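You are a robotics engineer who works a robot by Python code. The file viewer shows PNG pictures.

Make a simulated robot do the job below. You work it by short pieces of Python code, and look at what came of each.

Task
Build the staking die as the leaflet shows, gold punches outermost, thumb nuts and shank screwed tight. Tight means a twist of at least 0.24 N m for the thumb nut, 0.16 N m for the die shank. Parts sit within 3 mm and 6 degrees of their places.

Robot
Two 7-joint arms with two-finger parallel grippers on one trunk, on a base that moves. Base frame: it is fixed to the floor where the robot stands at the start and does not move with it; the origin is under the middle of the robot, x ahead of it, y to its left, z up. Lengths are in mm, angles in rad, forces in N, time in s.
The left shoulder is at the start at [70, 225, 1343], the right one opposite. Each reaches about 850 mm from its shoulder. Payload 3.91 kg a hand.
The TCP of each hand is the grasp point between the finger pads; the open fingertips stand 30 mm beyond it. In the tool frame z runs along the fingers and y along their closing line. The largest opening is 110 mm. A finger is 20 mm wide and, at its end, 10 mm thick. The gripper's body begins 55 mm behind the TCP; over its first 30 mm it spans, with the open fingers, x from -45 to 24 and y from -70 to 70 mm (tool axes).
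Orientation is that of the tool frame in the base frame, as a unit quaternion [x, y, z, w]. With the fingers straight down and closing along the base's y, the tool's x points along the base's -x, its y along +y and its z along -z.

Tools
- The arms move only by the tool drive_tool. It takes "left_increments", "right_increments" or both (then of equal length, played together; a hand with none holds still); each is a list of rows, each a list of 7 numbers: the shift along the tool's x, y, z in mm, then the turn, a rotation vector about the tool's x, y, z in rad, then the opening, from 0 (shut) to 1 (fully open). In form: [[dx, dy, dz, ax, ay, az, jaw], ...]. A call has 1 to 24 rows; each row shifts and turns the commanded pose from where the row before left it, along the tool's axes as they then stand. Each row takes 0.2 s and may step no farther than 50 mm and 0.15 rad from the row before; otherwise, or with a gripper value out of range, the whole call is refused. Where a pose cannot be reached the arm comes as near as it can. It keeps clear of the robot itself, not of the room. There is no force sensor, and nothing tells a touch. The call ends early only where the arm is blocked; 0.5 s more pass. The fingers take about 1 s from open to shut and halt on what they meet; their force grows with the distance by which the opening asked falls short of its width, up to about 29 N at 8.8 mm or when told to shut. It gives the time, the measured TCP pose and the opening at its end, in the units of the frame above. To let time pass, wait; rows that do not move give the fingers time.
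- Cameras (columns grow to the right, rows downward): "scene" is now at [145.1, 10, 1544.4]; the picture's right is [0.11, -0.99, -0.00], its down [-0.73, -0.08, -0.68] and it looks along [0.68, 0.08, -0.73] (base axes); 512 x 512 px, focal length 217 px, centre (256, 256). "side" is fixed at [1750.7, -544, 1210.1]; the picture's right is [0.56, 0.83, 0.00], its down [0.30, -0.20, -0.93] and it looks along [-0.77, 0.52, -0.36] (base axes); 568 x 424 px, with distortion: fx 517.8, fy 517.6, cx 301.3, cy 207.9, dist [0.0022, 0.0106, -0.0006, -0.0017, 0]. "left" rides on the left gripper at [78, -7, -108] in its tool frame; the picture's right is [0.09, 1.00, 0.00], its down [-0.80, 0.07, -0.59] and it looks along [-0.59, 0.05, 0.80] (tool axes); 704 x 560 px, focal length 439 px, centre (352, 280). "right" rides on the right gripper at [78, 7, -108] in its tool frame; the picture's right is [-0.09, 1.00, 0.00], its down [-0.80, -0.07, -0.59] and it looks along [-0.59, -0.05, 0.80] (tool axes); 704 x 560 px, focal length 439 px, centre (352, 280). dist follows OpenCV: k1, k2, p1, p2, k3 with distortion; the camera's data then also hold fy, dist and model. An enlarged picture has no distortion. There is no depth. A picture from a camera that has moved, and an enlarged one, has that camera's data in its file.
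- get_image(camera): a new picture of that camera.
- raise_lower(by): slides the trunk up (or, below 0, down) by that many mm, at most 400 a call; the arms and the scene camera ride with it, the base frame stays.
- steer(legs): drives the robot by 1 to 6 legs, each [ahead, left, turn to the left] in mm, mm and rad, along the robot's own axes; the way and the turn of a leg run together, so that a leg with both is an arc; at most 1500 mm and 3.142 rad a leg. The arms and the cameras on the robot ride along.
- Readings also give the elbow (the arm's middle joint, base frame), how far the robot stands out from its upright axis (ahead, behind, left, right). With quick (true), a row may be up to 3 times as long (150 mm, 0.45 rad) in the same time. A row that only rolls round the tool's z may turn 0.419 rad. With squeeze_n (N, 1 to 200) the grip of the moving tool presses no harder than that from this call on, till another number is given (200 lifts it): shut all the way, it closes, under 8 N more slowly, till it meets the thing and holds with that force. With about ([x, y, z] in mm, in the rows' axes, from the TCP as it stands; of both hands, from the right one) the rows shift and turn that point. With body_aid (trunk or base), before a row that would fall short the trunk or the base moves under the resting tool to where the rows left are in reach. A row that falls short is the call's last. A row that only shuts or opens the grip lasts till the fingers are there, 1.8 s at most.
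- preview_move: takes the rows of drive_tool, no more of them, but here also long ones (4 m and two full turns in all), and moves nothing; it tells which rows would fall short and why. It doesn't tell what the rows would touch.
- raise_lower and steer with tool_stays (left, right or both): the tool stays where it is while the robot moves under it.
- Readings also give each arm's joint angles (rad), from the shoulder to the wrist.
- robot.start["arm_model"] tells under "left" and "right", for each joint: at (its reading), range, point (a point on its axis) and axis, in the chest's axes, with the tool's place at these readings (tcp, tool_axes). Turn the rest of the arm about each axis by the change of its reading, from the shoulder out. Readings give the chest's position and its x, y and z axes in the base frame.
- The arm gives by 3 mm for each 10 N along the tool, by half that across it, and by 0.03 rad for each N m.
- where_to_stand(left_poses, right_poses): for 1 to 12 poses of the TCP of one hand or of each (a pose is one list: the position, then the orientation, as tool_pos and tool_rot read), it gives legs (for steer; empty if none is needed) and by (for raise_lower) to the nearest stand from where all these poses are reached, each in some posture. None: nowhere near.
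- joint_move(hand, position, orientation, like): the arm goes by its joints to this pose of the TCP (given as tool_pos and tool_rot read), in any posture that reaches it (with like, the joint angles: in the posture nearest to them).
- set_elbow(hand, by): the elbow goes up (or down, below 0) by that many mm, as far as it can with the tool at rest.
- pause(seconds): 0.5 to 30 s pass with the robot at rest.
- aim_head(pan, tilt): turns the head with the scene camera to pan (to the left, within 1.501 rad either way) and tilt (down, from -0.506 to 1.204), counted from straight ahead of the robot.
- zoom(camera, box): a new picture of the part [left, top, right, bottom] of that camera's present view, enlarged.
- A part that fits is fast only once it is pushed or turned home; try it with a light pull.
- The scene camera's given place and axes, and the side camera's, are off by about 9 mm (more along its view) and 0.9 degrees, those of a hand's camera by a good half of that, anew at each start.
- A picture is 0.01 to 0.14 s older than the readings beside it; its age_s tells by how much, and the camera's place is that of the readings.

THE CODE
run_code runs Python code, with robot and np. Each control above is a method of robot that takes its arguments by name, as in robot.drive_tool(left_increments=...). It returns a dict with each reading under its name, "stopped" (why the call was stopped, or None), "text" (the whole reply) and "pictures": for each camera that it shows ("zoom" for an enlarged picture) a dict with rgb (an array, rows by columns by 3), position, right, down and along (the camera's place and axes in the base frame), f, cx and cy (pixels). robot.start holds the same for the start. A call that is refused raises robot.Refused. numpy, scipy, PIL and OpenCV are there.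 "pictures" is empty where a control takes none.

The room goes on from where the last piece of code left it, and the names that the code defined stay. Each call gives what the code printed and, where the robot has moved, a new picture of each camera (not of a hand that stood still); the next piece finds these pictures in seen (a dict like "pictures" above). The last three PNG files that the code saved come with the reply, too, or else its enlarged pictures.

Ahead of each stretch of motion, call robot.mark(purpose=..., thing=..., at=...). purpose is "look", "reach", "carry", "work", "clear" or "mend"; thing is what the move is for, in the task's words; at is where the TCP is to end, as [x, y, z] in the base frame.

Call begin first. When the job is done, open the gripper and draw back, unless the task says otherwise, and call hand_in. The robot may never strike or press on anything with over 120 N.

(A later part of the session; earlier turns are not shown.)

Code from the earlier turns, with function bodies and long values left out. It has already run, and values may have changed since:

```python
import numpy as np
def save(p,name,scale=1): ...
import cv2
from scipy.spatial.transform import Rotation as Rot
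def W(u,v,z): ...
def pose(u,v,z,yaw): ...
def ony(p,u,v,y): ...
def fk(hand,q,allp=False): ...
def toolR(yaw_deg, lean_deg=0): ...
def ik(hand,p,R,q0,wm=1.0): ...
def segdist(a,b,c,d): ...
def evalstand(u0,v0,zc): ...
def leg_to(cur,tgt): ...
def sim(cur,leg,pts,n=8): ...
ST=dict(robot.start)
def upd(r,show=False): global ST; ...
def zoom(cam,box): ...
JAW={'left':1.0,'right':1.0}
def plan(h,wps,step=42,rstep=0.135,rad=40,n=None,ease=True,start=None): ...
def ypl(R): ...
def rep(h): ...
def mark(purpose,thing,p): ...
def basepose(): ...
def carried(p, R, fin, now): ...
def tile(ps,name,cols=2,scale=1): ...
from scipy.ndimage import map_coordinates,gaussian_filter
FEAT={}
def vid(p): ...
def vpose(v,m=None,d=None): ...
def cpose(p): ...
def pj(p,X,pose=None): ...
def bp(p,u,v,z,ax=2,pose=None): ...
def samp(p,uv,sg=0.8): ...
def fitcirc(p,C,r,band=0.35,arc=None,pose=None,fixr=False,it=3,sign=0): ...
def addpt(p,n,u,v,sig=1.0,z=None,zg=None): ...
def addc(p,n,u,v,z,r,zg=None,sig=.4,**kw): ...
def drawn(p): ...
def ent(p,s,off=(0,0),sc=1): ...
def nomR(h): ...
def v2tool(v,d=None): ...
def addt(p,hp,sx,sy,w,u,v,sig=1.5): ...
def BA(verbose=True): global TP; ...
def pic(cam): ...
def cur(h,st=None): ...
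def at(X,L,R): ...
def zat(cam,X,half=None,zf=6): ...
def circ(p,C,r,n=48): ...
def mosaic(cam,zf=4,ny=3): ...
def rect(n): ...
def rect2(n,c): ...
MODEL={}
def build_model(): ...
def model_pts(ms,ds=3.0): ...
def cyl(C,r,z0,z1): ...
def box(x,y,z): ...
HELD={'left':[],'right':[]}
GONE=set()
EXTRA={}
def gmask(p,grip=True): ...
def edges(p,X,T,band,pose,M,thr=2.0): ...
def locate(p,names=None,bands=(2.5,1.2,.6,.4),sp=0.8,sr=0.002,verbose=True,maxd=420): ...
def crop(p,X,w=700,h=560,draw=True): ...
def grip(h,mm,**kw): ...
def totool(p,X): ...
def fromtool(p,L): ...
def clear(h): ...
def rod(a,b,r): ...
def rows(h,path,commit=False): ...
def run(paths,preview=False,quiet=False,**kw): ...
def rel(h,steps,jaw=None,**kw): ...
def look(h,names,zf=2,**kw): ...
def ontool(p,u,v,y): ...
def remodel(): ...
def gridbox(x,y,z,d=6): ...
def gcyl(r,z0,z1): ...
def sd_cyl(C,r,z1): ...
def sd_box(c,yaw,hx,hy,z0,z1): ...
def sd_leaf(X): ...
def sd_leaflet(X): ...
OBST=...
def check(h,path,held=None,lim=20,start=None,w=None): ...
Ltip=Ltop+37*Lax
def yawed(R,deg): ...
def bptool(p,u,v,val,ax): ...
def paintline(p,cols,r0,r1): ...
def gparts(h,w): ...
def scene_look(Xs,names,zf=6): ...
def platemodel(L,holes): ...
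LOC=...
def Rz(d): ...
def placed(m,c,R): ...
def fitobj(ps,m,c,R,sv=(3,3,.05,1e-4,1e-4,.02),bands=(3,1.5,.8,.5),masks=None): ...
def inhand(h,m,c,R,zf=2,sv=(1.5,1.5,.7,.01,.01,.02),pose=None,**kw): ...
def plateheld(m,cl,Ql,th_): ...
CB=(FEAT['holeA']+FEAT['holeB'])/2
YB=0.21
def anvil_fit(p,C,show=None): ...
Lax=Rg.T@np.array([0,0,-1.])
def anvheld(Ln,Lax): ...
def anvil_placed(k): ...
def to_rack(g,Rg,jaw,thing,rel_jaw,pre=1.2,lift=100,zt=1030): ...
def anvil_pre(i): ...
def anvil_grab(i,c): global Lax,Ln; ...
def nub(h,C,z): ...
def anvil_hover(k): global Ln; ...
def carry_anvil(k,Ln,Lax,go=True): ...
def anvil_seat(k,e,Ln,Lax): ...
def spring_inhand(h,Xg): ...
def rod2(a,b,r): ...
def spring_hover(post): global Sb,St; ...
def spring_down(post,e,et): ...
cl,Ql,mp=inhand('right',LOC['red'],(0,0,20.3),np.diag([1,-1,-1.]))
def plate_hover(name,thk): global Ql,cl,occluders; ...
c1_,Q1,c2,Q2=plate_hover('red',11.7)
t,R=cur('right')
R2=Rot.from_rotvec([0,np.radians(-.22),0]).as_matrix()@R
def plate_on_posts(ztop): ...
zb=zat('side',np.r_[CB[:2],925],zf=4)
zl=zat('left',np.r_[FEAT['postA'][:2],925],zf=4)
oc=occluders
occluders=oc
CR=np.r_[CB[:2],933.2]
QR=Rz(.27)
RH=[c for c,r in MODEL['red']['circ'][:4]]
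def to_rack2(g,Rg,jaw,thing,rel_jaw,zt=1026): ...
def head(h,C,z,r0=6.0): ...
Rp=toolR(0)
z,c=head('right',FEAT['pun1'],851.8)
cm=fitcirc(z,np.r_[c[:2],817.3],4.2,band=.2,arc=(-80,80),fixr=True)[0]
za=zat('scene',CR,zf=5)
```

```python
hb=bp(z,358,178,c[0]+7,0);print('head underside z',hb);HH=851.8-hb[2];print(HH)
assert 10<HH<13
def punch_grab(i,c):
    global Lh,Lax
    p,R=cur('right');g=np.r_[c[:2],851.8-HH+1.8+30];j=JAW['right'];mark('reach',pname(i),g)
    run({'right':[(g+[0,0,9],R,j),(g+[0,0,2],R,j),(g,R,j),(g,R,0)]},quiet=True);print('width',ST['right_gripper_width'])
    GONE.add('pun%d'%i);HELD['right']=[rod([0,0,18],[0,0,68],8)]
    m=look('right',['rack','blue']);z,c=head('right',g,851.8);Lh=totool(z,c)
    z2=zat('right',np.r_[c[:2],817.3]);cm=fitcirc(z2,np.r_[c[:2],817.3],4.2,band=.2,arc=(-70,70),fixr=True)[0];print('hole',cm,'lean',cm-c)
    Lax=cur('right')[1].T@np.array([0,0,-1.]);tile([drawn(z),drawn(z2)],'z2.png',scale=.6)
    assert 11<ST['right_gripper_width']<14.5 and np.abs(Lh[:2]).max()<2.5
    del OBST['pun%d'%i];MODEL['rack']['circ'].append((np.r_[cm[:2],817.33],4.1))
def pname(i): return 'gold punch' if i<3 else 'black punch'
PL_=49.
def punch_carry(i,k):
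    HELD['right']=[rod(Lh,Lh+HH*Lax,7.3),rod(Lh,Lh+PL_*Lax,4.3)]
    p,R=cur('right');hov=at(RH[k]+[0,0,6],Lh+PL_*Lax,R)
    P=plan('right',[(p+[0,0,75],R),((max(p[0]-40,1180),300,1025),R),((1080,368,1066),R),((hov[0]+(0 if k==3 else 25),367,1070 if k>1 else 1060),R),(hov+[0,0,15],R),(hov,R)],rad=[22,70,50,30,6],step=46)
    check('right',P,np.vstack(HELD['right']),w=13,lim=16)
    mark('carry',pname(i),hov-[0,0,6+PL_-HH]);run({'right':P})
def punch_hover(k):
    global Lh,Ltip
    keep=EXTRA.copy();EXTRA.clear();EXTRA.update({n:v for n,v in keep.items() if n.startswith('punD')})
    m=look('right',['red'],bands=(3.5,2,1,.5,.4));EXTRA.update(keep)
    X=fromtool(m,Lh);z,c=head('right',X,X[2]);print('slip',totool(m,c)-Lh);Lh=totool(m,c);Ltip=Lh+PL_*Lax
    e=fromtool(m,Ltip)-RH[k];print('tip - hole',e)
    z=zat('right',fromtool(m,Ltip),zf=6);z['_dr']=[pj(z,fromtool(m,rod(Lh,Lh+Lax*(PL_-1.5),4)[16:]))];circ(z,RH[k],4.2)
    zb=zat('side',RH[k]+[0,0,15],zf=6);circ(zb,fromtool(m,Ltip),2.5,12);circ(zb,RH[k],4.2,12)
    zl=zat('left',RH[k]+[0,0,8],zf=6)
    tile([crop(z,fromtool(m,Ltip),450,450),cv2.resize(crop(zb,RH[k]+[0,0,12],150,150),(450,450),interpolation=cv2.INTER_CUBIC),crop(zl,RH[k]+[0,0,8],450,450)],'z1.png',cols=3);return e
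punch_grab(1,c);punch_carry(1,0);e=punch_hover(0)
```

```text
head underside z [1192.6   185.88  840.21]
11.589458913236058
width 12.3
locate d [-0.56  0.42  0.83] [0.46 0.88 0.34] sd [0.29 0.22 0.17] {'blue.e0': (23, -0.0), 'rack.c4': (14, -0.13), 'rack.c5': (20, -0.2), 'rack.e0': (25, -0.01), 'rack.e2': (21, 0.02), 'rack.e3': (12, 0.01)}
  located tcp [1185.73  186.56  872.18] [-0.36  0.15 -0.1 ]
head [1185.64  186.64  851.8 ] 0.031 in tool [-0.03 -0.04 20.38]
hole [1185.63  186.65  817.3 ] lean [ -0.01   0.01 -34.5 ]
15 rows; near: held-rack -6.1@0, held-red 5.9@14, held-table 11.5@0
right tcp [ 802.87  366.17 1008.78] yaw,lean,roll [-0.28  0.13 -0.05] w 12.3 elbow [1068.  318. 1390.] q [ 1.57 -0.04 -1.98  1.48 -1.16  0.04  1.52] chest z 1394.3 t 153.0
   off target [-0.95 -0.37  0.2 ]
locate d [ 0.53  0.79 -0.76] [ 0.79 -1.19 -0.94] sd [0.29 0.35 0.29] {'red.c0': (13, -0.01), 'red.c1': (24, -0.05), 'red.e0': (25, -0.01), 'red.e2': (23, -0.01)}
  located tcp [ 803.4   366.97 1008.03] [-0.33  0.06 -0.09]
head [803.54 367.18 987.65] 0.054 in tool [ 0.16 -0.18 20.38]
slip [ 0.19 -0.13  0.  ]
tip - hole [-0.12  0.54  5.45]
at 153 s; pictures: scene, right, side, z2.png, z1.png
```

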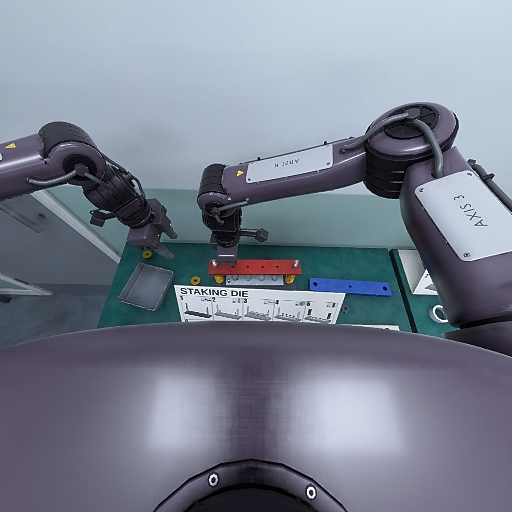

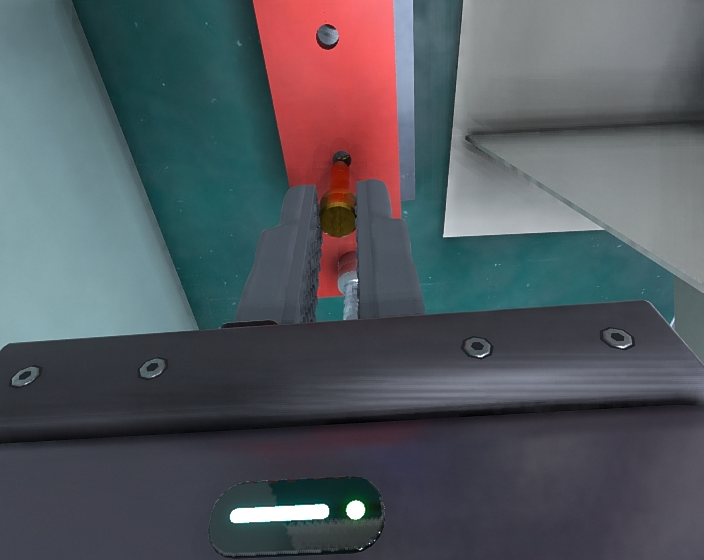

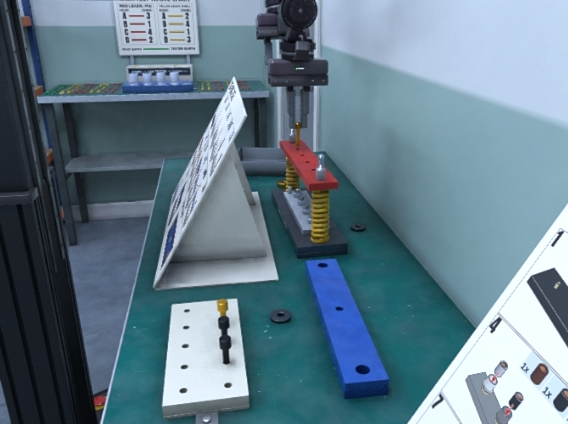

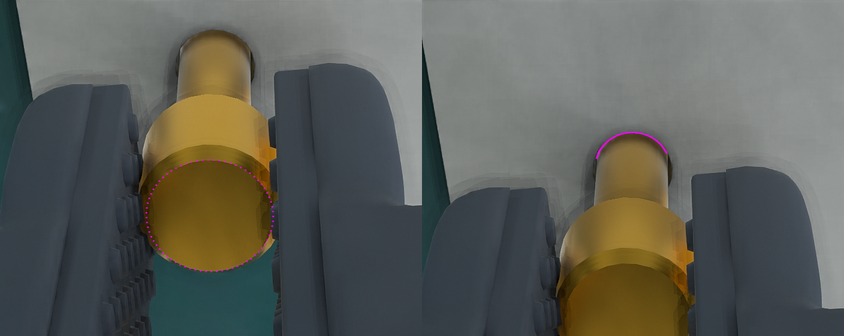

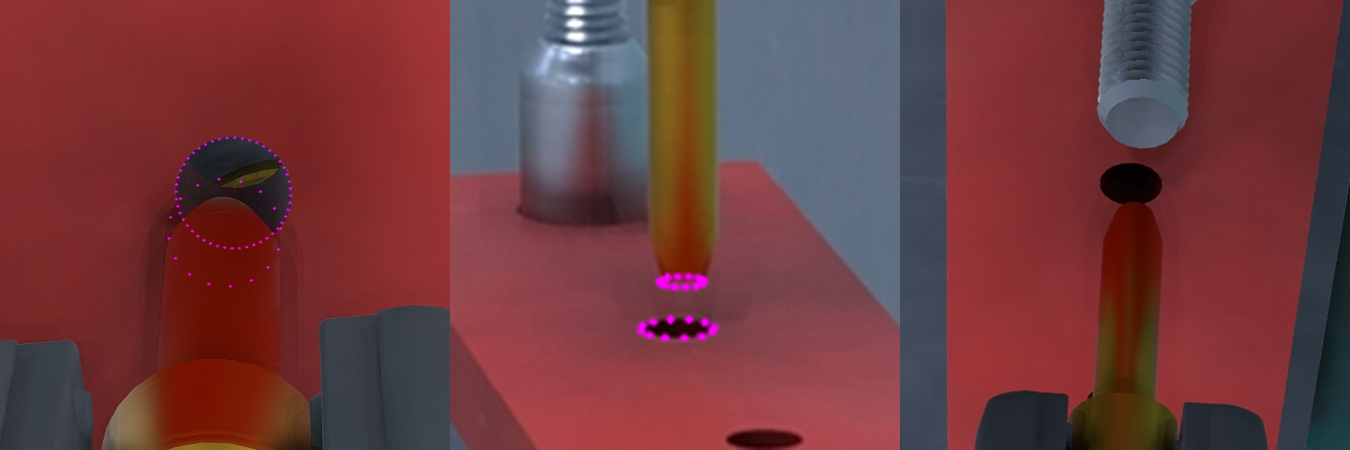

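```python
def punch_seat(i,k,e):
    c=-e[:2];D=e[2]+PL_-HH
    mark('work',pname(i),cur('right')[0]+[c[0],c[1],-D])
    rel('right',[(*c,-z) for z in (e[2]-3,e[2]+1,e[2]+7,e[2]+17,e[2]+28,D-3,D+.9)],quiet=True)
    keep=EXTRA.copy();EXTRA.clear();EXTRA.update({n:v for n,v in keep.items() if n.startswith('punD')})
    m=look('right',['red']);EXTRA.update(keep)
    X=fromtool(m,Lh);z,c=head('right',X,X[2]);L2=totool(m,c);g=fromtool(m,L2+HH*Lax)-RH[k];print('seated: head underside - hole',g,'slip',L2-Lh)
    tile([drawn(z),zat('side',RH[k],zf=6)],'z2.png',scale=.7)
    assert abs(g[2])<1.0 and np.abs(g[:2]).max()<.9 and np.abs(L2-Lh).max()<.8
    HELD['right']=[];OBST['punD%d'%k]=sd_cyl(RH[k],7,933.2+HH);EXTRA['punD%d'%k]=cyl(RH[k],8,933,946)
def punch_fetch(i,prev):
    to_rack2(np.r_[FEAT['pun%d'%i][:2],890.],Rp,30,(pname(prev),pname(i)),26)
    m=look('right',['rack','blue'],bands=(3.5,2,1,.5,.4));z,c=head('right',FEAT['pun%d'%i],851.8);save(drawn(z),'z3.png',.6)
    assert np.linalg.norm((c-FEAT['pun%d'%i])[:2])<1.8
    punch_grab(i,c)
punch_seat(1,0,e+[0,.05,0])
```

```text
locate d [ 0.27  0.84 -0.38] [ 0.69 -0.41  0.6 ] sd [0.28 0.28 0.28] {'red.c1': (24, -0.06), 'red.e0': (19, -0.0), 'red.e2': (21, -0.01)}
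  located tcp [803.89 366.6  966.03] [-0.42  0.12 -0.14]
head [803.89 366.65 945.65] 0.037 in tool [ 0.04 -0.   20.38]
seated: head underside - hole [0.16 0.03 0.86] slip [-0.12  0.18 -0.  ]
at 155 s; pictures: scene, right, side, z2.png
```

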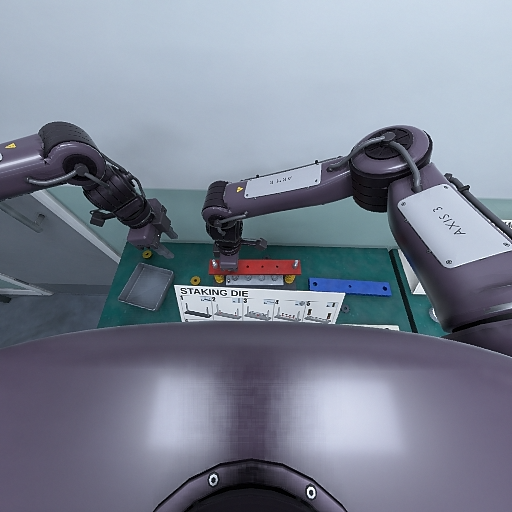

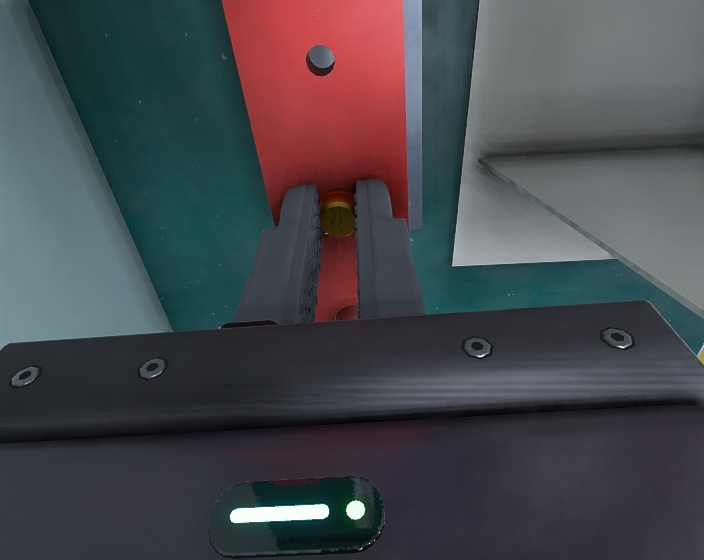

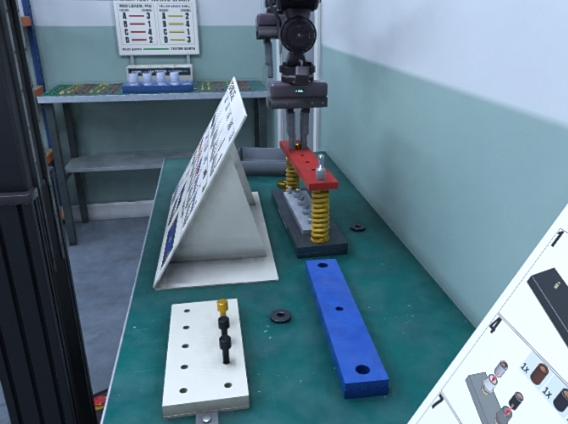

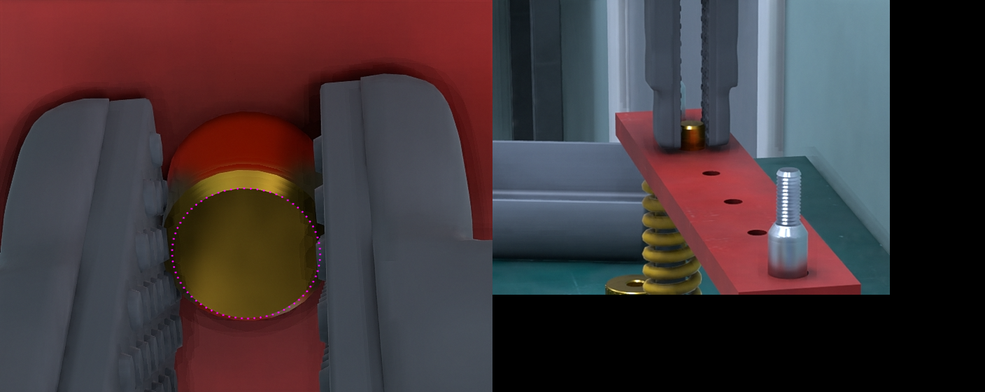

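```python
HH=12.2
punch_fetch(3,1);punch_carry(3,1);e=punch_hover(1)
```

```text
right width 26.6 t 155.6
16 rows; near: fing-punD0 5.1@0, fing-red 9.1@0, fing-pun3 11.7@15
right tcp [1267.89  184.15  890.55] yaw,lean,roll [ 0.12  0.09 -0.23] w 30.0 elbow [1394.   40. 1378.] q [ 1.47  1.54 -2.46  1.99 -0.62 -0.35  0.26] chest z 1393.6 t 159.3
   off target [ 2.27 -1.18  0.55]
locate d [-0.23  0.38  0.08] [-0.56 -0.33  2.92] sd [0.28 0.23 0.18] {'blue.c0': (24, -0.01), 'blue.e0': (37, -0.02), 'blue.e2': (6, -0.04), 'rack.c2': (24, -0.2), 'rack.c3': (21, -0.19), 'rack.e0': (43, 0.01), 'rack.e2': (35, 0.02)}
  located tcp [1267.66  184.53  890.63] [ 0.28  0.07 -0.2 ]
head [1265.31  185.17  851.8 ] 0.043 in tool [-2.3  -0.52 38.84]
width 12.7
locate d [-1.06  0.58  0.58] [2.48 1.75 1.49] sd [0.27 0.2  0.17] {'blue.c0': (17, 0.01), 'blue.e0': (25, -0.02), 'rack.c2': (24, -0.21), 'rack.c3': (19, -0.14), 'rack.c4': (23, -0.19), 'rack.e0': (38, -0.02), 'rack.e2': (20, -0.01)}
  located tcp [1264.3   185.4   871.77] [ 0.28  0.09 -0.24]
head [1267.22  185.65  851.8 ] 0.046 in tool [ 2.95 -0.15 19.97]
hole [1266.01  185.45  817.3 ] lean [ -1.21  -0.19 -34.5 ]
Traceback (most recent call last):
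  File "code77", line 3, in <module>
    punch_fetch(3,1);punch_carry(3,1);e=punch_hover(1)
    ~~~~~~~~~~~^^^^^
  File "code76", line 16, in punch_fetch
    punch_grab(i,c)
    ~~~~~~~~~~^^^^^
  File "code75", line 12, in punch_grab
    assert 11<ST['right_gripper_width']<14.5 and np.abs(Lh[:2]).max()<2.5
           ^^^^^^^^^^^^^^^^^^^^^^^^^^^^^^^^^^^^^^^^^^^^^^^^^^^^^^^^^^^^^^
AssertionError
at 162 s; pictures: scene, right, side, z3.png, z2.png
```

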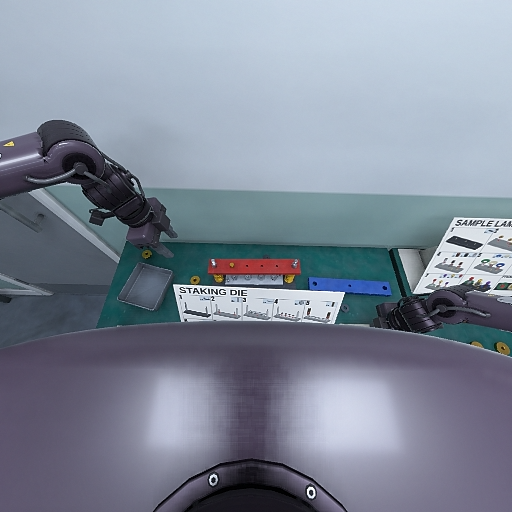

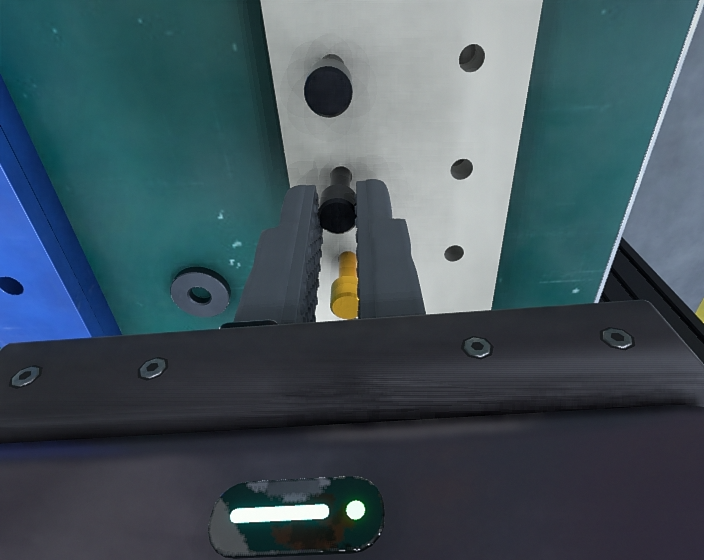

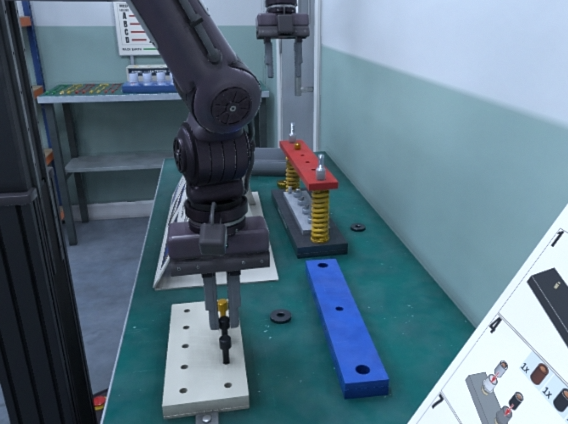

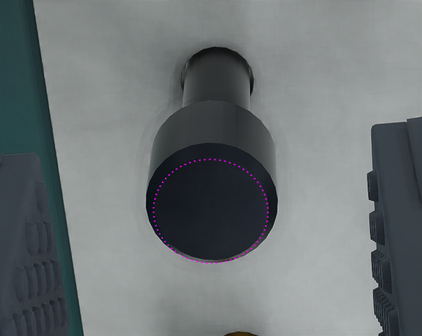

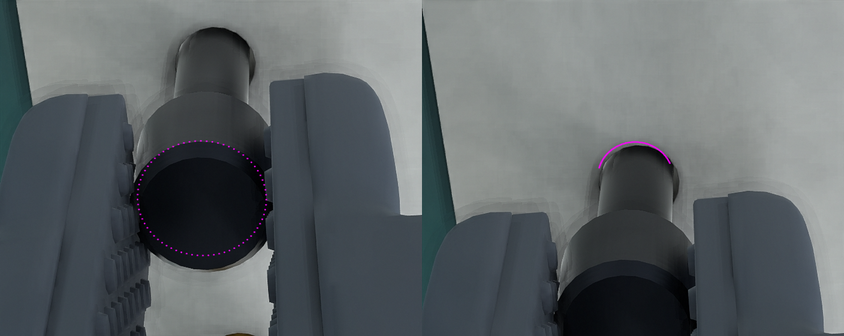

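```python
from scipy.optimize import minimize
def ringfit(p,C,rings,span=2.5,ax=None):
    """rings: (radius, dz, (a0,a1)); maximise the edge strength along all of them"""
    if '_lg' not in p:
        g=gaussian_filter(np.sqrt(p['rgb'].astype(float)+2),(1.2,1.2,0));p['_lg']=np.sqrt((np.gradient(g,axis=0)**2+np.gradient(g,axis=1)**2).sum(2))
    G=p['_lg'];C=np.array(C,float);pose=cpose(p);pts=[]
    for r,dz,arc in rings:
        a=np.radians(np.arange(arc[0],arc[1],3.));pts.append(np.c_[r*np.cos(a),r*np.sin(a),0*a+dz])
    pts=np.vstack(pts)
    def sc(d,G=G):
        uv=pj(p,C+[d[0],d[1],0]+pts,pose);v=map_coordinates(G,[uv[:,1]-.5,uv[:,0]-.5],order=1,mode='nearest');return -np.mean(np.sqrt(v))
    xs=np.arange(-span,span+.01,.1);S=np.array([[sc((x,y)) for y in xs] for x in xs]);i,j=np.unravel_index(S.argmin(),S.shape)
    s=minimize(sc,[xs[i],xs[j]],method='Nelder-Mead',options=dict(xatol=.005,initial_simplex=np.array([xs[i],xs[j]])+np.array([[0,0],[.06,0],[0,.06]])))
    c=C+[s.x[0],s.x[1],0];p.setdefault('_dr',[]).append(pj(p,c+pts[::2],pose));return c,s.fun/np.median(S)
def head(h,C,z):
    p=zat(h,np.r_[C[:2],z-10],zf=6);c,q=ringfit(p,np.r_[C[:2],z],[(6,0,(-120,120)),(7,-1,(0,360))]);print('head',c,'q',round(q,2),'in tool',totool(p,c));return p,c
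z,c=head('right',[1265.5,185.3],851.8);Lh=totool(z,c);Lax=cur('right')[1].T@np.array([0,0,-1.])
print(ringfit(z,np.r_[c[:2],817.3],[(4.25,0,(-110,110))],span=1.5))
im=drawn(z);save((255*(im/255.)**.6).astype(np.uint8),'z1.png')
```

```text
head [1265.63  185.75  851.8 ] q 2.05 in tool [ 1.36 -0.26 19.97]
(array([1265.52,  184.99,  817.3 ]), np.float64(2.3547755808743287))
at 162 s; pictures: z1.png
```

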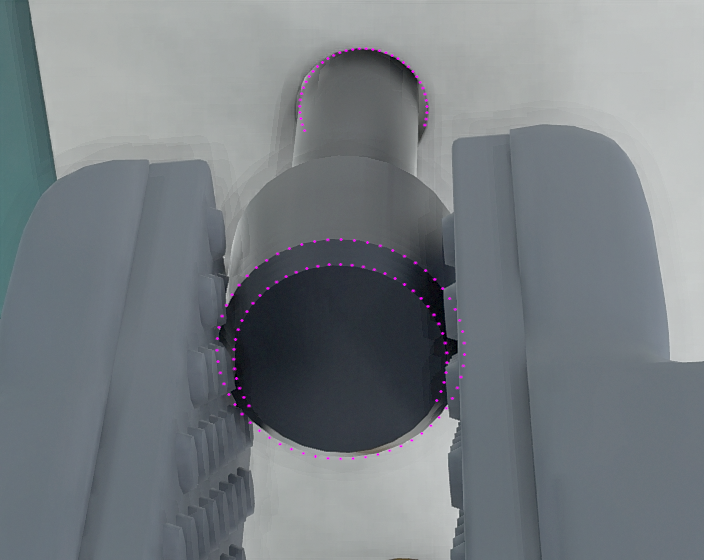

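```python
def punch_grab(i,c):
    global Lh,Lax
    p,R=cur('right');g=np.r_[c[:2],851.8-HH+2.2+30];j=JAW['right'];mark('reach',pname(i),g)
    run({'right':[(g+[0,0,9],R,j),(g+[0,0,2],R,j),(g,R,j),(g,R,0)]},quiet=True);print('width',ST['right_gripper_width'])
    GONE.add('pun%d'%i);HELD['right']=[rod([0,0,18],[0,0,68],8)]
    m=look('right',['rack','blue']);z,c=head('right',g,851.8);Lh=totool(z,c)
    cm=ringfit(z,np.r_[c[:2],817.3],[(4.25,0,(-110,110))],span=1.5)[0];print('hole',cm,'lean',cm-c)
    Lax=cur('right')[1].T@np.array([0,0,-1.]);save((255*(drawn(z)/255.)**.7).astype(np.uint8),'z2.png',.6)
    assert 11<ST['right_gripper_width']<14.5 and np.abs(Lh[:2]).max()<2.5
    del OBST['pun%d'%i];MODEL['rack']['circ'].append((np.r_[cm[:2],817.33],4.1))
def punch_hover(k):
    global Lh,Ltip
    keep=EXTRA.copy();EXTRA.clear();EXTRA.update({n:v for n,v in keep.items() if n.startswith('punD')})
    m=look('right',['red'],bands=(3.5,2,1,.5,.4));EXTRA.update(keep)
    X=fromtool(m,Lh);z,c=head('right',X,X[2]);print('slip',totool(m,c)-Lh);Lh=totool(m,c);Ltip=Lh+PL_*Lax
    z=zat('right',fromtool(m,Ltip),zf=6);ct,q=ringfit(z,fromtool(m,Ltip),[(2.5,0,(-60,60)),(4,5,(-105,-75)),(4,5,(75,105)),(4,12,(-100,-80)),(4,12,(80,100))],span=1.5)
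    print('tip by model - hole',fromtool(m,Ltip)-RH[k],'tip seen - hole',ct-RH[k],round(q,2));circ(z,RH[k],4.2)
    zb=zat('side',RH[k]+[0,0,15],zf=6);circ(zb,ct,2.5,12);circ(zb,RH[k],4.2,12)
    tile([crop(z,fromtool(m,Ltip),450,450),cv2.resize(crop(zb,RH[k]+[0,0,12],150,150),(450,450),interpolation=cv2.INTER_CUBIC)],'z1.png');return ct-RH[k]
del OBST['pun3'];MODEL['rack']['circ'].append((np.array([1265.52,185.0,817.33]),4.1))
punch_carry(3,1);e=punch_hover(1)
```

```text
15 rows; near: held-rack -6.1@0, held-red 5.9@14, held-table 11.5@0
right tcp [ 848.89  368.48 1008.21] yaw,lean,roll [ 0.18  0.13 -0.23] w 12.7 elbow [1113.  321. 1389.] q [ 1.56  0.11 -1.98  1.59 -1.16 -0.03  1.47] chest z 1400.4 t 165.9
   off target [-1.52  1.97  0.03]
locate d [ 0.48 -0.21 -0.74] [-0.34 -0.77  0.62] sd [0.34 0.35 0.34] {'red.c1': (15, -0.02), 'red.c2': (24, -0.05), 'red.e0': (24, -0.02), 'red.e2': (23, -0.04)}
  located tcp [ 849.36  368.26 1007.46] [ 0.22  0.09 -0.21]
head [851.04 368.38 987.49] q 1.92 in tool [ 1.7  -0.04 19.97]
slip [ 0.34  0.22 -0.  ]
tip by model - hole [-0.7   1.51  5.29] tip seen - hole [-1.    1.02  5.29] 1.61
at 166 s; pictures: scene, right, side, z1.png
```

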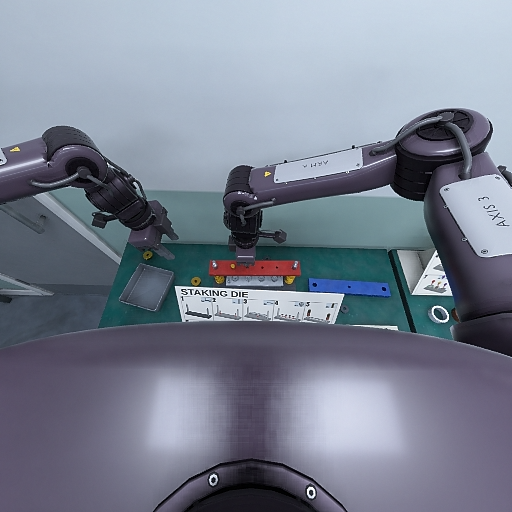

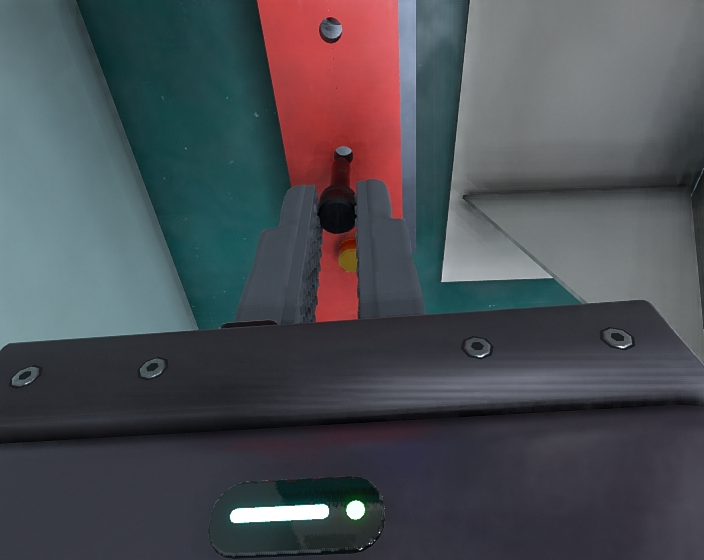

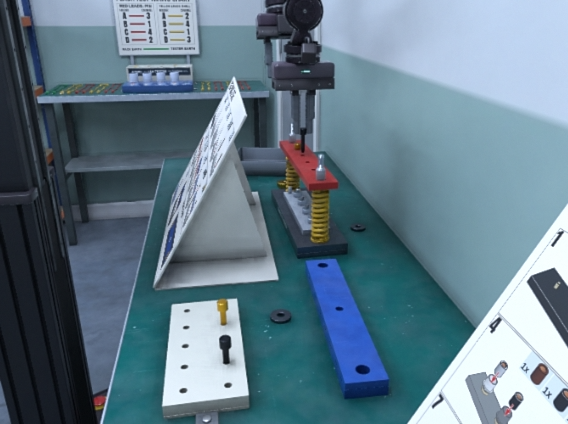

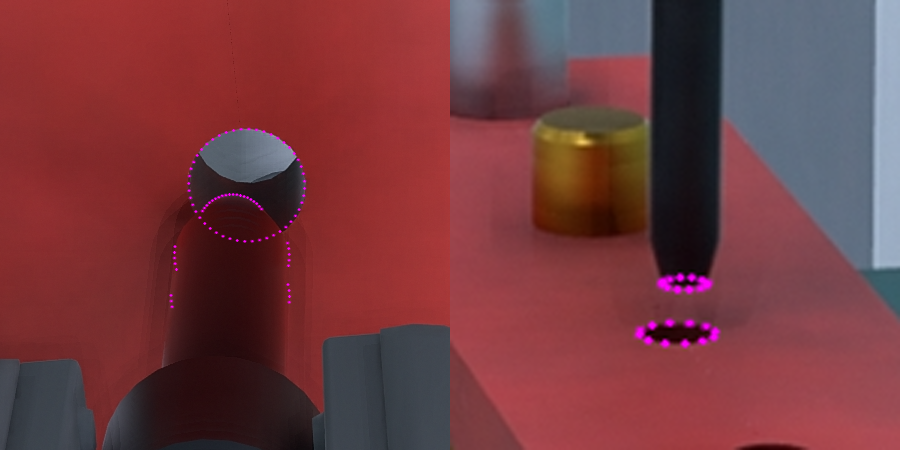

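```python
punch_seat(3,1,e+[.1,.2,0])
punch_fetch(4,3);punch_carry(4,2);e=punch_hover(2)
```

```text
locate d [ 0.23 -0.1  -0.09] [-0.13 -0.32  0.55] sd [0.28 0.28 0.27] {'red.c2': (24, -0.04), 'red.e0': (19, 0.01), 'red.e2': (21, -0.01)}
  located tcp [850.37 367.27 965.63] [ 0.21 -0.02 -0.21]
head [851.97 367.39 945.66] q 1.92 in tool [ 1.59 -0.05 19.97]
seated: head underside - hole [0.26 0.54 0.26] slip [-0.12 -0.01 -0.  ]
right width 26.8 t 168.4
16 rows; near: fing-punD1 5.8@0, fing-red 9.9@0, fing-pun4 11.7@15
right tcp [1306.57  184.76  890.69] yaw,lean,roll [-0.06 -0.02 -0.12] w 30.5 elbow [1397.   26. 1382.] q [ 1.43  1.59 -2.39  1.9  -0.63 -0.27  0.17] chest z 1396.7 t 172.8
   off target [0.66 0.1  0.69]
locate d [-0.81 -0.12 -0.68] [0.42 0.81 1.92] sd [0.27 0.22 0.17] {'blue.e0': (38, -0.03), 'blue.e2': (6, -0.01), 'rack.c0': (24, -0.1), 'rack.c1': (24, -0.09), 'rack.c2': (24, -0.15), 'rack.c7': (24, -0.28), 'rack.e0': (43, 0.01), 'rack.e1': (5, -0.06), 'rack.e2': (45, -0.03)}
  located tcp [1305.76  184.64  890.01] [ 0.05  0.03 -0.14]
head [1305.49  184.33  851.8 ] q 3.41 in tool [-0.26  0.4  38.21]
width 12.3
locate d [-0.71  0.21  0.46] [0.72 0.84 1.34] sd [0.26 0.21 0.17] {'blue.e0': (26, -0.01), 'rack.c0': (24, -0.05), 'rack.c1': (24, -0.08), 'rack.c2': (24, -0.13), 'rack.c3': (24, -0.21), 'rack.c7': (14, -0.31), 'rack.e0': (38, 0.02), 'rack.e1': (9, -0.04), 'rack.e2': (20, 0.01)}
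  located tcp [1305.23  184.06  871.53] [ 0.02  0.17 -0.16]
head [1305.82  184.14  851.8 ] q 2.04 in tool [ 0.64 -0.03 19.73]
hole [1305.34  184.1   817.3 ] lean [ -0.48  -0.05 -34.5 ]
15 rows; near: held-rack -6.1@0, held-red 5.9@14, held-table 11.5@0
right tcp [ 897.64  366.19 1007.91] yaw,lean,roll [0.08 0.01 0.04] w 12.3 elbow [1157.  313. 1388.] q [ 1.58  0.26 -1.99  1.71 -1.16 -0.05  1.44] chest z 1394.1 t 178.4
   off target [-1.51 -0.81 -0.03]
locate d [0.2  0.58 0.18] [ 0.65 -0.01 -0.94] sd [0.35 0.35 0.33] {'red.c2': (15, -0.04), 'red.c3': (24, -0.05), 'red.e0': (24, -0.0), 'red.e2': (23, -0.01)}
  located tcp [ 897.83  366.77 1008.09] [ 0.02  0.01 -0.  ]
head [898.55 367.02 988.36] q 1.86 in tool [ 0.72 -0.25 19.73]
slip [ 0.08 -0.21 -0.  ]
tip by model - hole [-1.04 -0.2   6.16] tip seen - hole [-1.52 -0.38  6.16] 1.82
at 178 s; pictures: scene, right, side, z3.png, z2.png, z1.png
```

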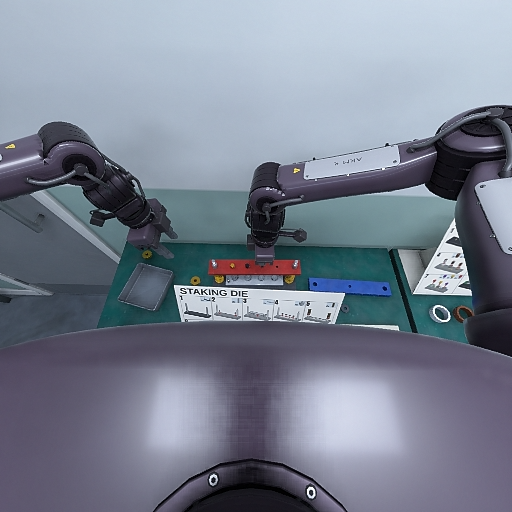

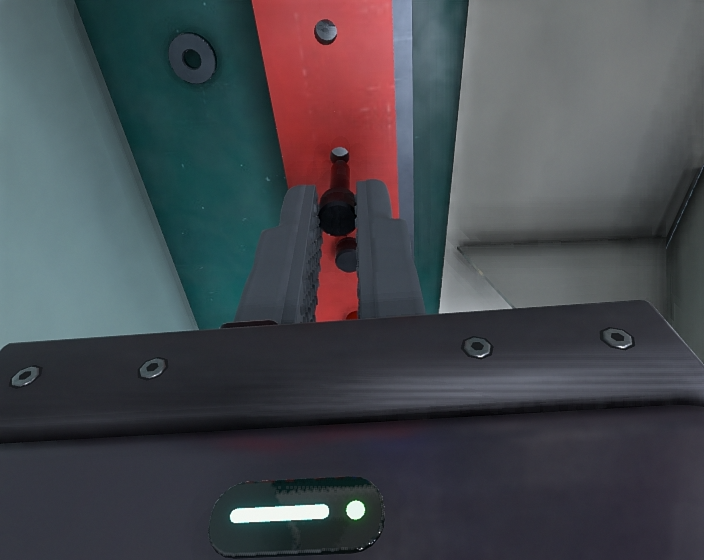

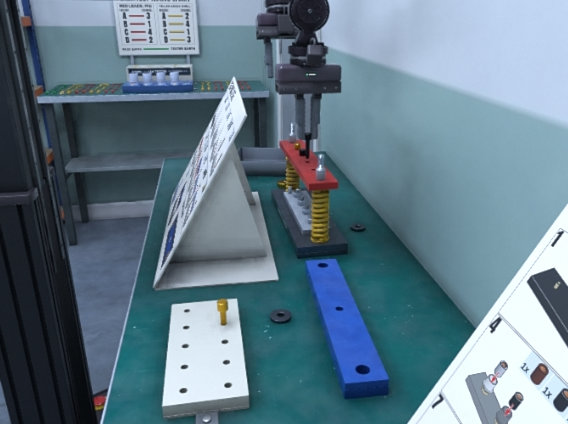

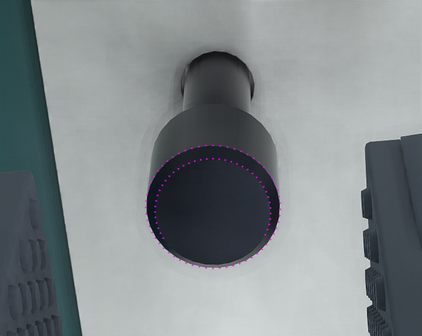

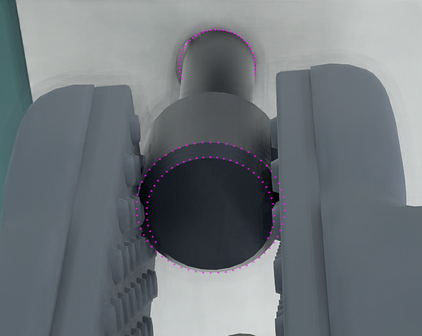

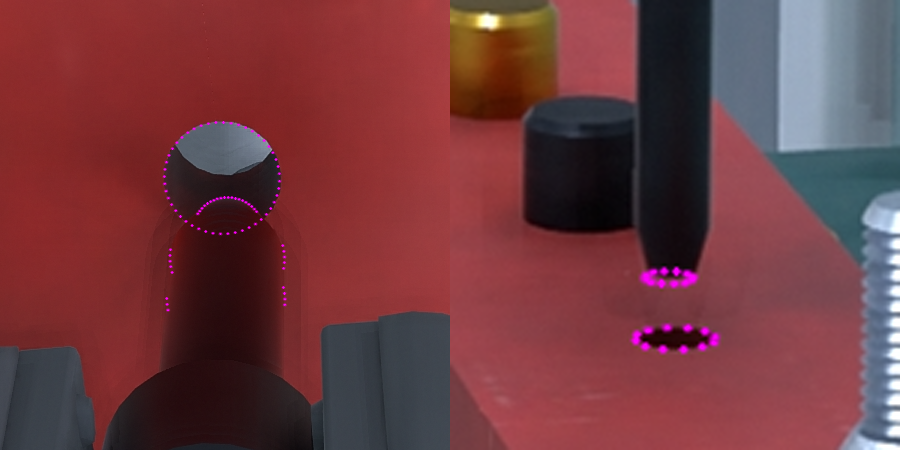

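```python
punch_seat(4,2,np.array([-1.3,-.15,6.2]))
punch_fetch(2,4);punch_carry(2,3);e=punch_hover(3)
```

```text
locate d [0.39 0.09 0.1 ] [ 0.09 -0.33  0.23] sd [0.28 0.28 0.27] {'red.c3': (24, -0.04), 'red.e0': (19, 0.01), 'red.e2': (20, 0.01)}
  located tcp [899.43 367.33 965.19] [-0.   -0.04 -0.11]
head [900.18 367.4  945.46] q 1.86 in tool [ 0.74 -0.03 19.73]
seated: head underside - hole [0.49 0.31 0.06] slip [ 0.01  0.21 -0.  ]
right width 26.7 t 181.5
13 rows; near: fing-punD2 6.0@0, fing-red 9.8@0, fing-pun2 11.7@12
right tcp [1228.56  185.68  888.61] yaw,lean,roll [ 0.05 -0.12  0.19] w 29.4 elbow [1393.   65. 1363.] q [ 1.3   1.45 -2.29  2.04 -0.65 -0.42  0.39] chest z 1389.2 t 185.3
   off target [ 2.59 -0.38 -1.39]
locate d [-0.35  1.21 -0.44] [2.33 0.11 0.79] sd [0.27 0.2  0.16] {'blue.c0': (5, -0.01), 'blue.e0': (36, 0.01), 'blue.e2': (4, 0.01), 'rack.c3': (15, -0.11), 'rack.c4': (21, -0.19), 'rack.c6': (24, -0.26), 'rack.c7': (24, -0.3), 'rack.e0': (39, -0.01), 'rack.e2': (31, 0.0), 'rack.e3': (14, -0.06)}
  located tcp [1228.21  186.89  888.18] [ 0.1  -0.11  0.05]
head [1225.69  185.9   851.8 ] q 3.22 in tool [-2.6   0.95 36.37]
width 12.3
locate d [-0.55  0.58 -0.19] [0.48 0.49 0.75] sd [0.28 0.21 0.17] {'blue.e0': (24, -0.0), 'rack.c3': (15, -0.07), 'rack.c4': (20, -0.19), 'rack.c5': (24, -0.22), 'rack.c6': (16, -0.24), 'rack.c7': (23, -0.28), 'rack.e0': (39, -0.01), 'rack.e2': (20, 0.01), 'rack.e3': (9, -0.0)}
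  located tcp [1225.53  185.72  872.54] [ 0.08 -0.01  0.11]
head [1225.71  185.64  851.8 ] q 2.01 in tool [ 0.18  0.04 20.74]
hole [1225.6   185.74  817.3 ] lean [ -0.1   0.1 -34.5]
13 rows; near: held-rack -6.3@0, held-red 5.9@12, held-table 11.3@0
right tcp [ 947.75  368.   1009.1 ] yaw,lean,roll [ 0.01 -0.06  0.21] w 12.3 elbow [1201.  301. 1390.] q [ 1.58  0.42 -1.99  1.8  -1.16 -0.08  1.35] chest z 1396.4 t 191.3
   off target [0.19 0.61 0.16]
locate d [ 0.12 -0.37 -0.02] [-0.45 -0.2   0.29] sd [0.38 0.35 0.37] {'red.c3': (13, -0.0), 'red.e0': (25, 0.01), 'red.e2': (23, -0.01)}
  located tcp [ 947.86  367.63 1009.08] [ 0.02 -0.07  0.24]
head [948.1  367.41 988.34] q 1.89 in tool [ 0.22  0.13 20.74]
slip [0.04 0.09 0.  ]
tip by model - hole [ 0.42 -0.    6.14] tip seen - hole [-0.07  0.32  6.14] 1.98
at 191 s; pictures: scene, right, side, z3.png, z2.png, z1.png
```

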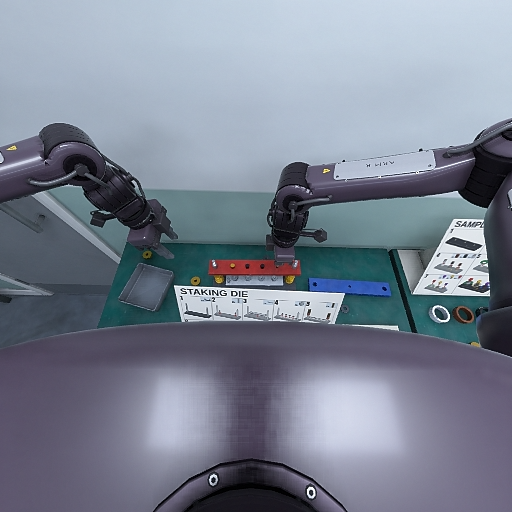

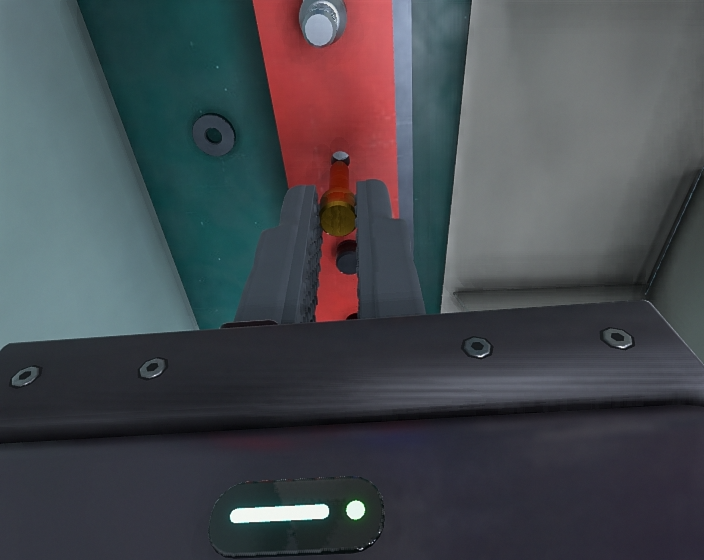

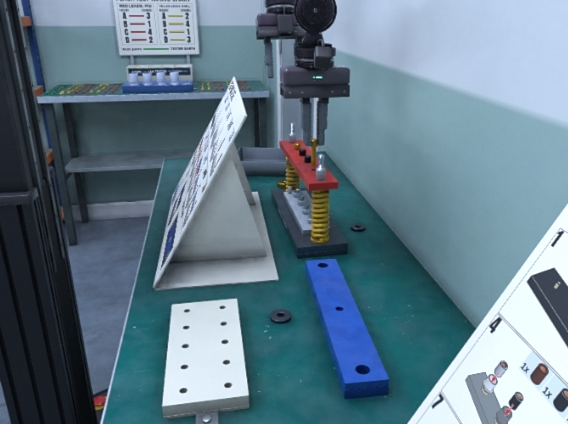

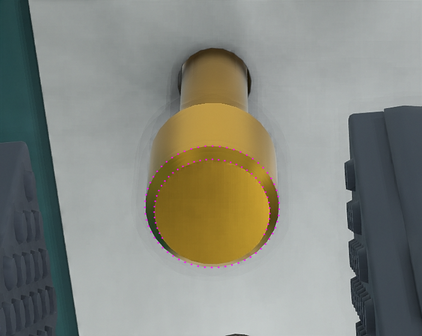

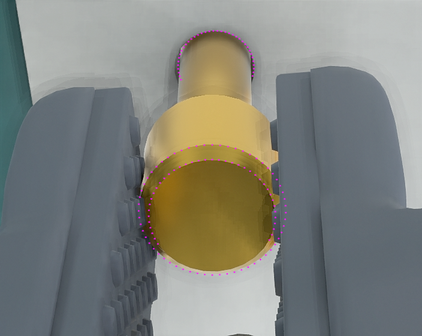

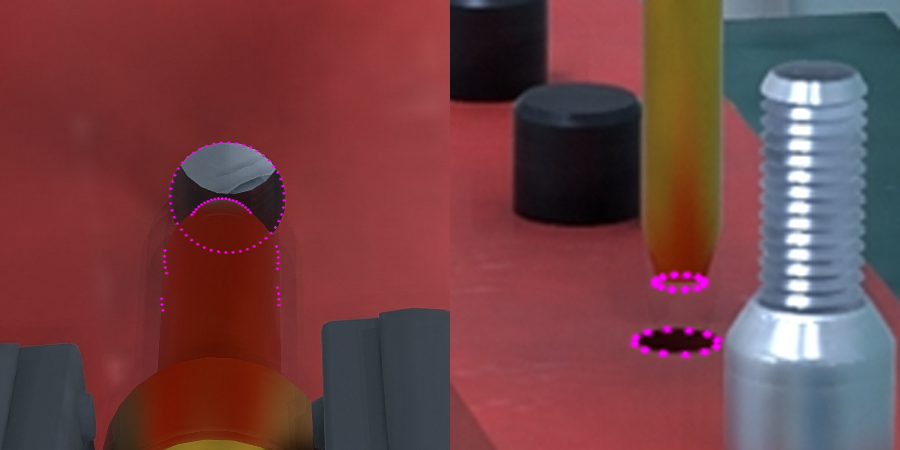

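```python
punch_seat(2,3,np.array([.25,.3,6.2]))
mark('clear','gold punch',np.r_[cur('right')[0][:2],1035]);grip('right',26);p,R=cur('right')
cbl=(FEAT['blue_H1']+FEAT['blue_H2'])/2;ybl=np.degrees(np.arctan2(*(FEAT['blue_H2']-FEAT['blue_H1'])[[1,0]]));print(cbl,ybl)
Rb_=toolR(ybl);g=np.r_[cbl[:2],866.]
P=plan('right',[(np.r_[p[:2],1038],R),((1090,366,1026),Rb_,60),(g+[0,0,90],Rb_,70),(g,Rb_,70)],rad=[35,60,35],step=46)
check('right',P);mark('reach','blue plate',g);run({'right':P})
m=look('right',['blue','rack'],bands=(3.5,2,1,.5,.4))
z=zat('scene',cbl,zf=5);z['_dr']=[pj(z,model_pts({'b':MODEL['blue']},8)[0])]
tile([drawn(z),zat('side',CR,zf=4)],'z1.png')
```

```text
locate d [ 0.01 -1.31 -1.02] [-1.34 -0.28  0.69] sd [0.8  0.29 0.29] {'red.e0': (19, -0.02), 'red.e2': (21, -0.02)}
  located tcp [947.88 367.22 966.51] [ 0.04 -0.12  0.24]
head [948.14 366.91 945.77] q 1.94 in tool [ 0.21  0.23 20.74]
seated: head underside - hole [ 0.43 -0.42  0.37] slip [-0.01  0.1   0.  ]
right width 26.3 t 193.9
[1226.54  342.68  821.26] -3.3535688119363427
11 rows; near: fing-punD3 6.1@0, fing-red 9.2@0, fing-blue 17.8@10
right tcp [1227.03  342.59  865.91] yaw,lean,roll [-3.77 -0.14 -0.  ] w 70.1 elbow [1345.  177. 1338.] q [ 1.26  1.03 -2.1   1.57 -0.77 -0.16  0.58] chest z 1398.0 t 197.9
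   off target [ 0.49 -0.09 -0.09]
locate d [-0.35 -0.45 -0.01] [ 0.68 -0.34  1.8 ] sd [0.3  0.29 0.23] {'blue.c0': (24, -0.07), 'blue.e0': (33, 0.15), 'blue.e2': (39, 0.02), 'rack.e2': (19, -0.0), 'rack.e3': (6, -0.01)}
  located tcp [1226.67  342.14  865.9 ] [-3.66 -0.15 -0.04]
at 198 s; pictures: scene, right, side, z2.png, z1.png
```

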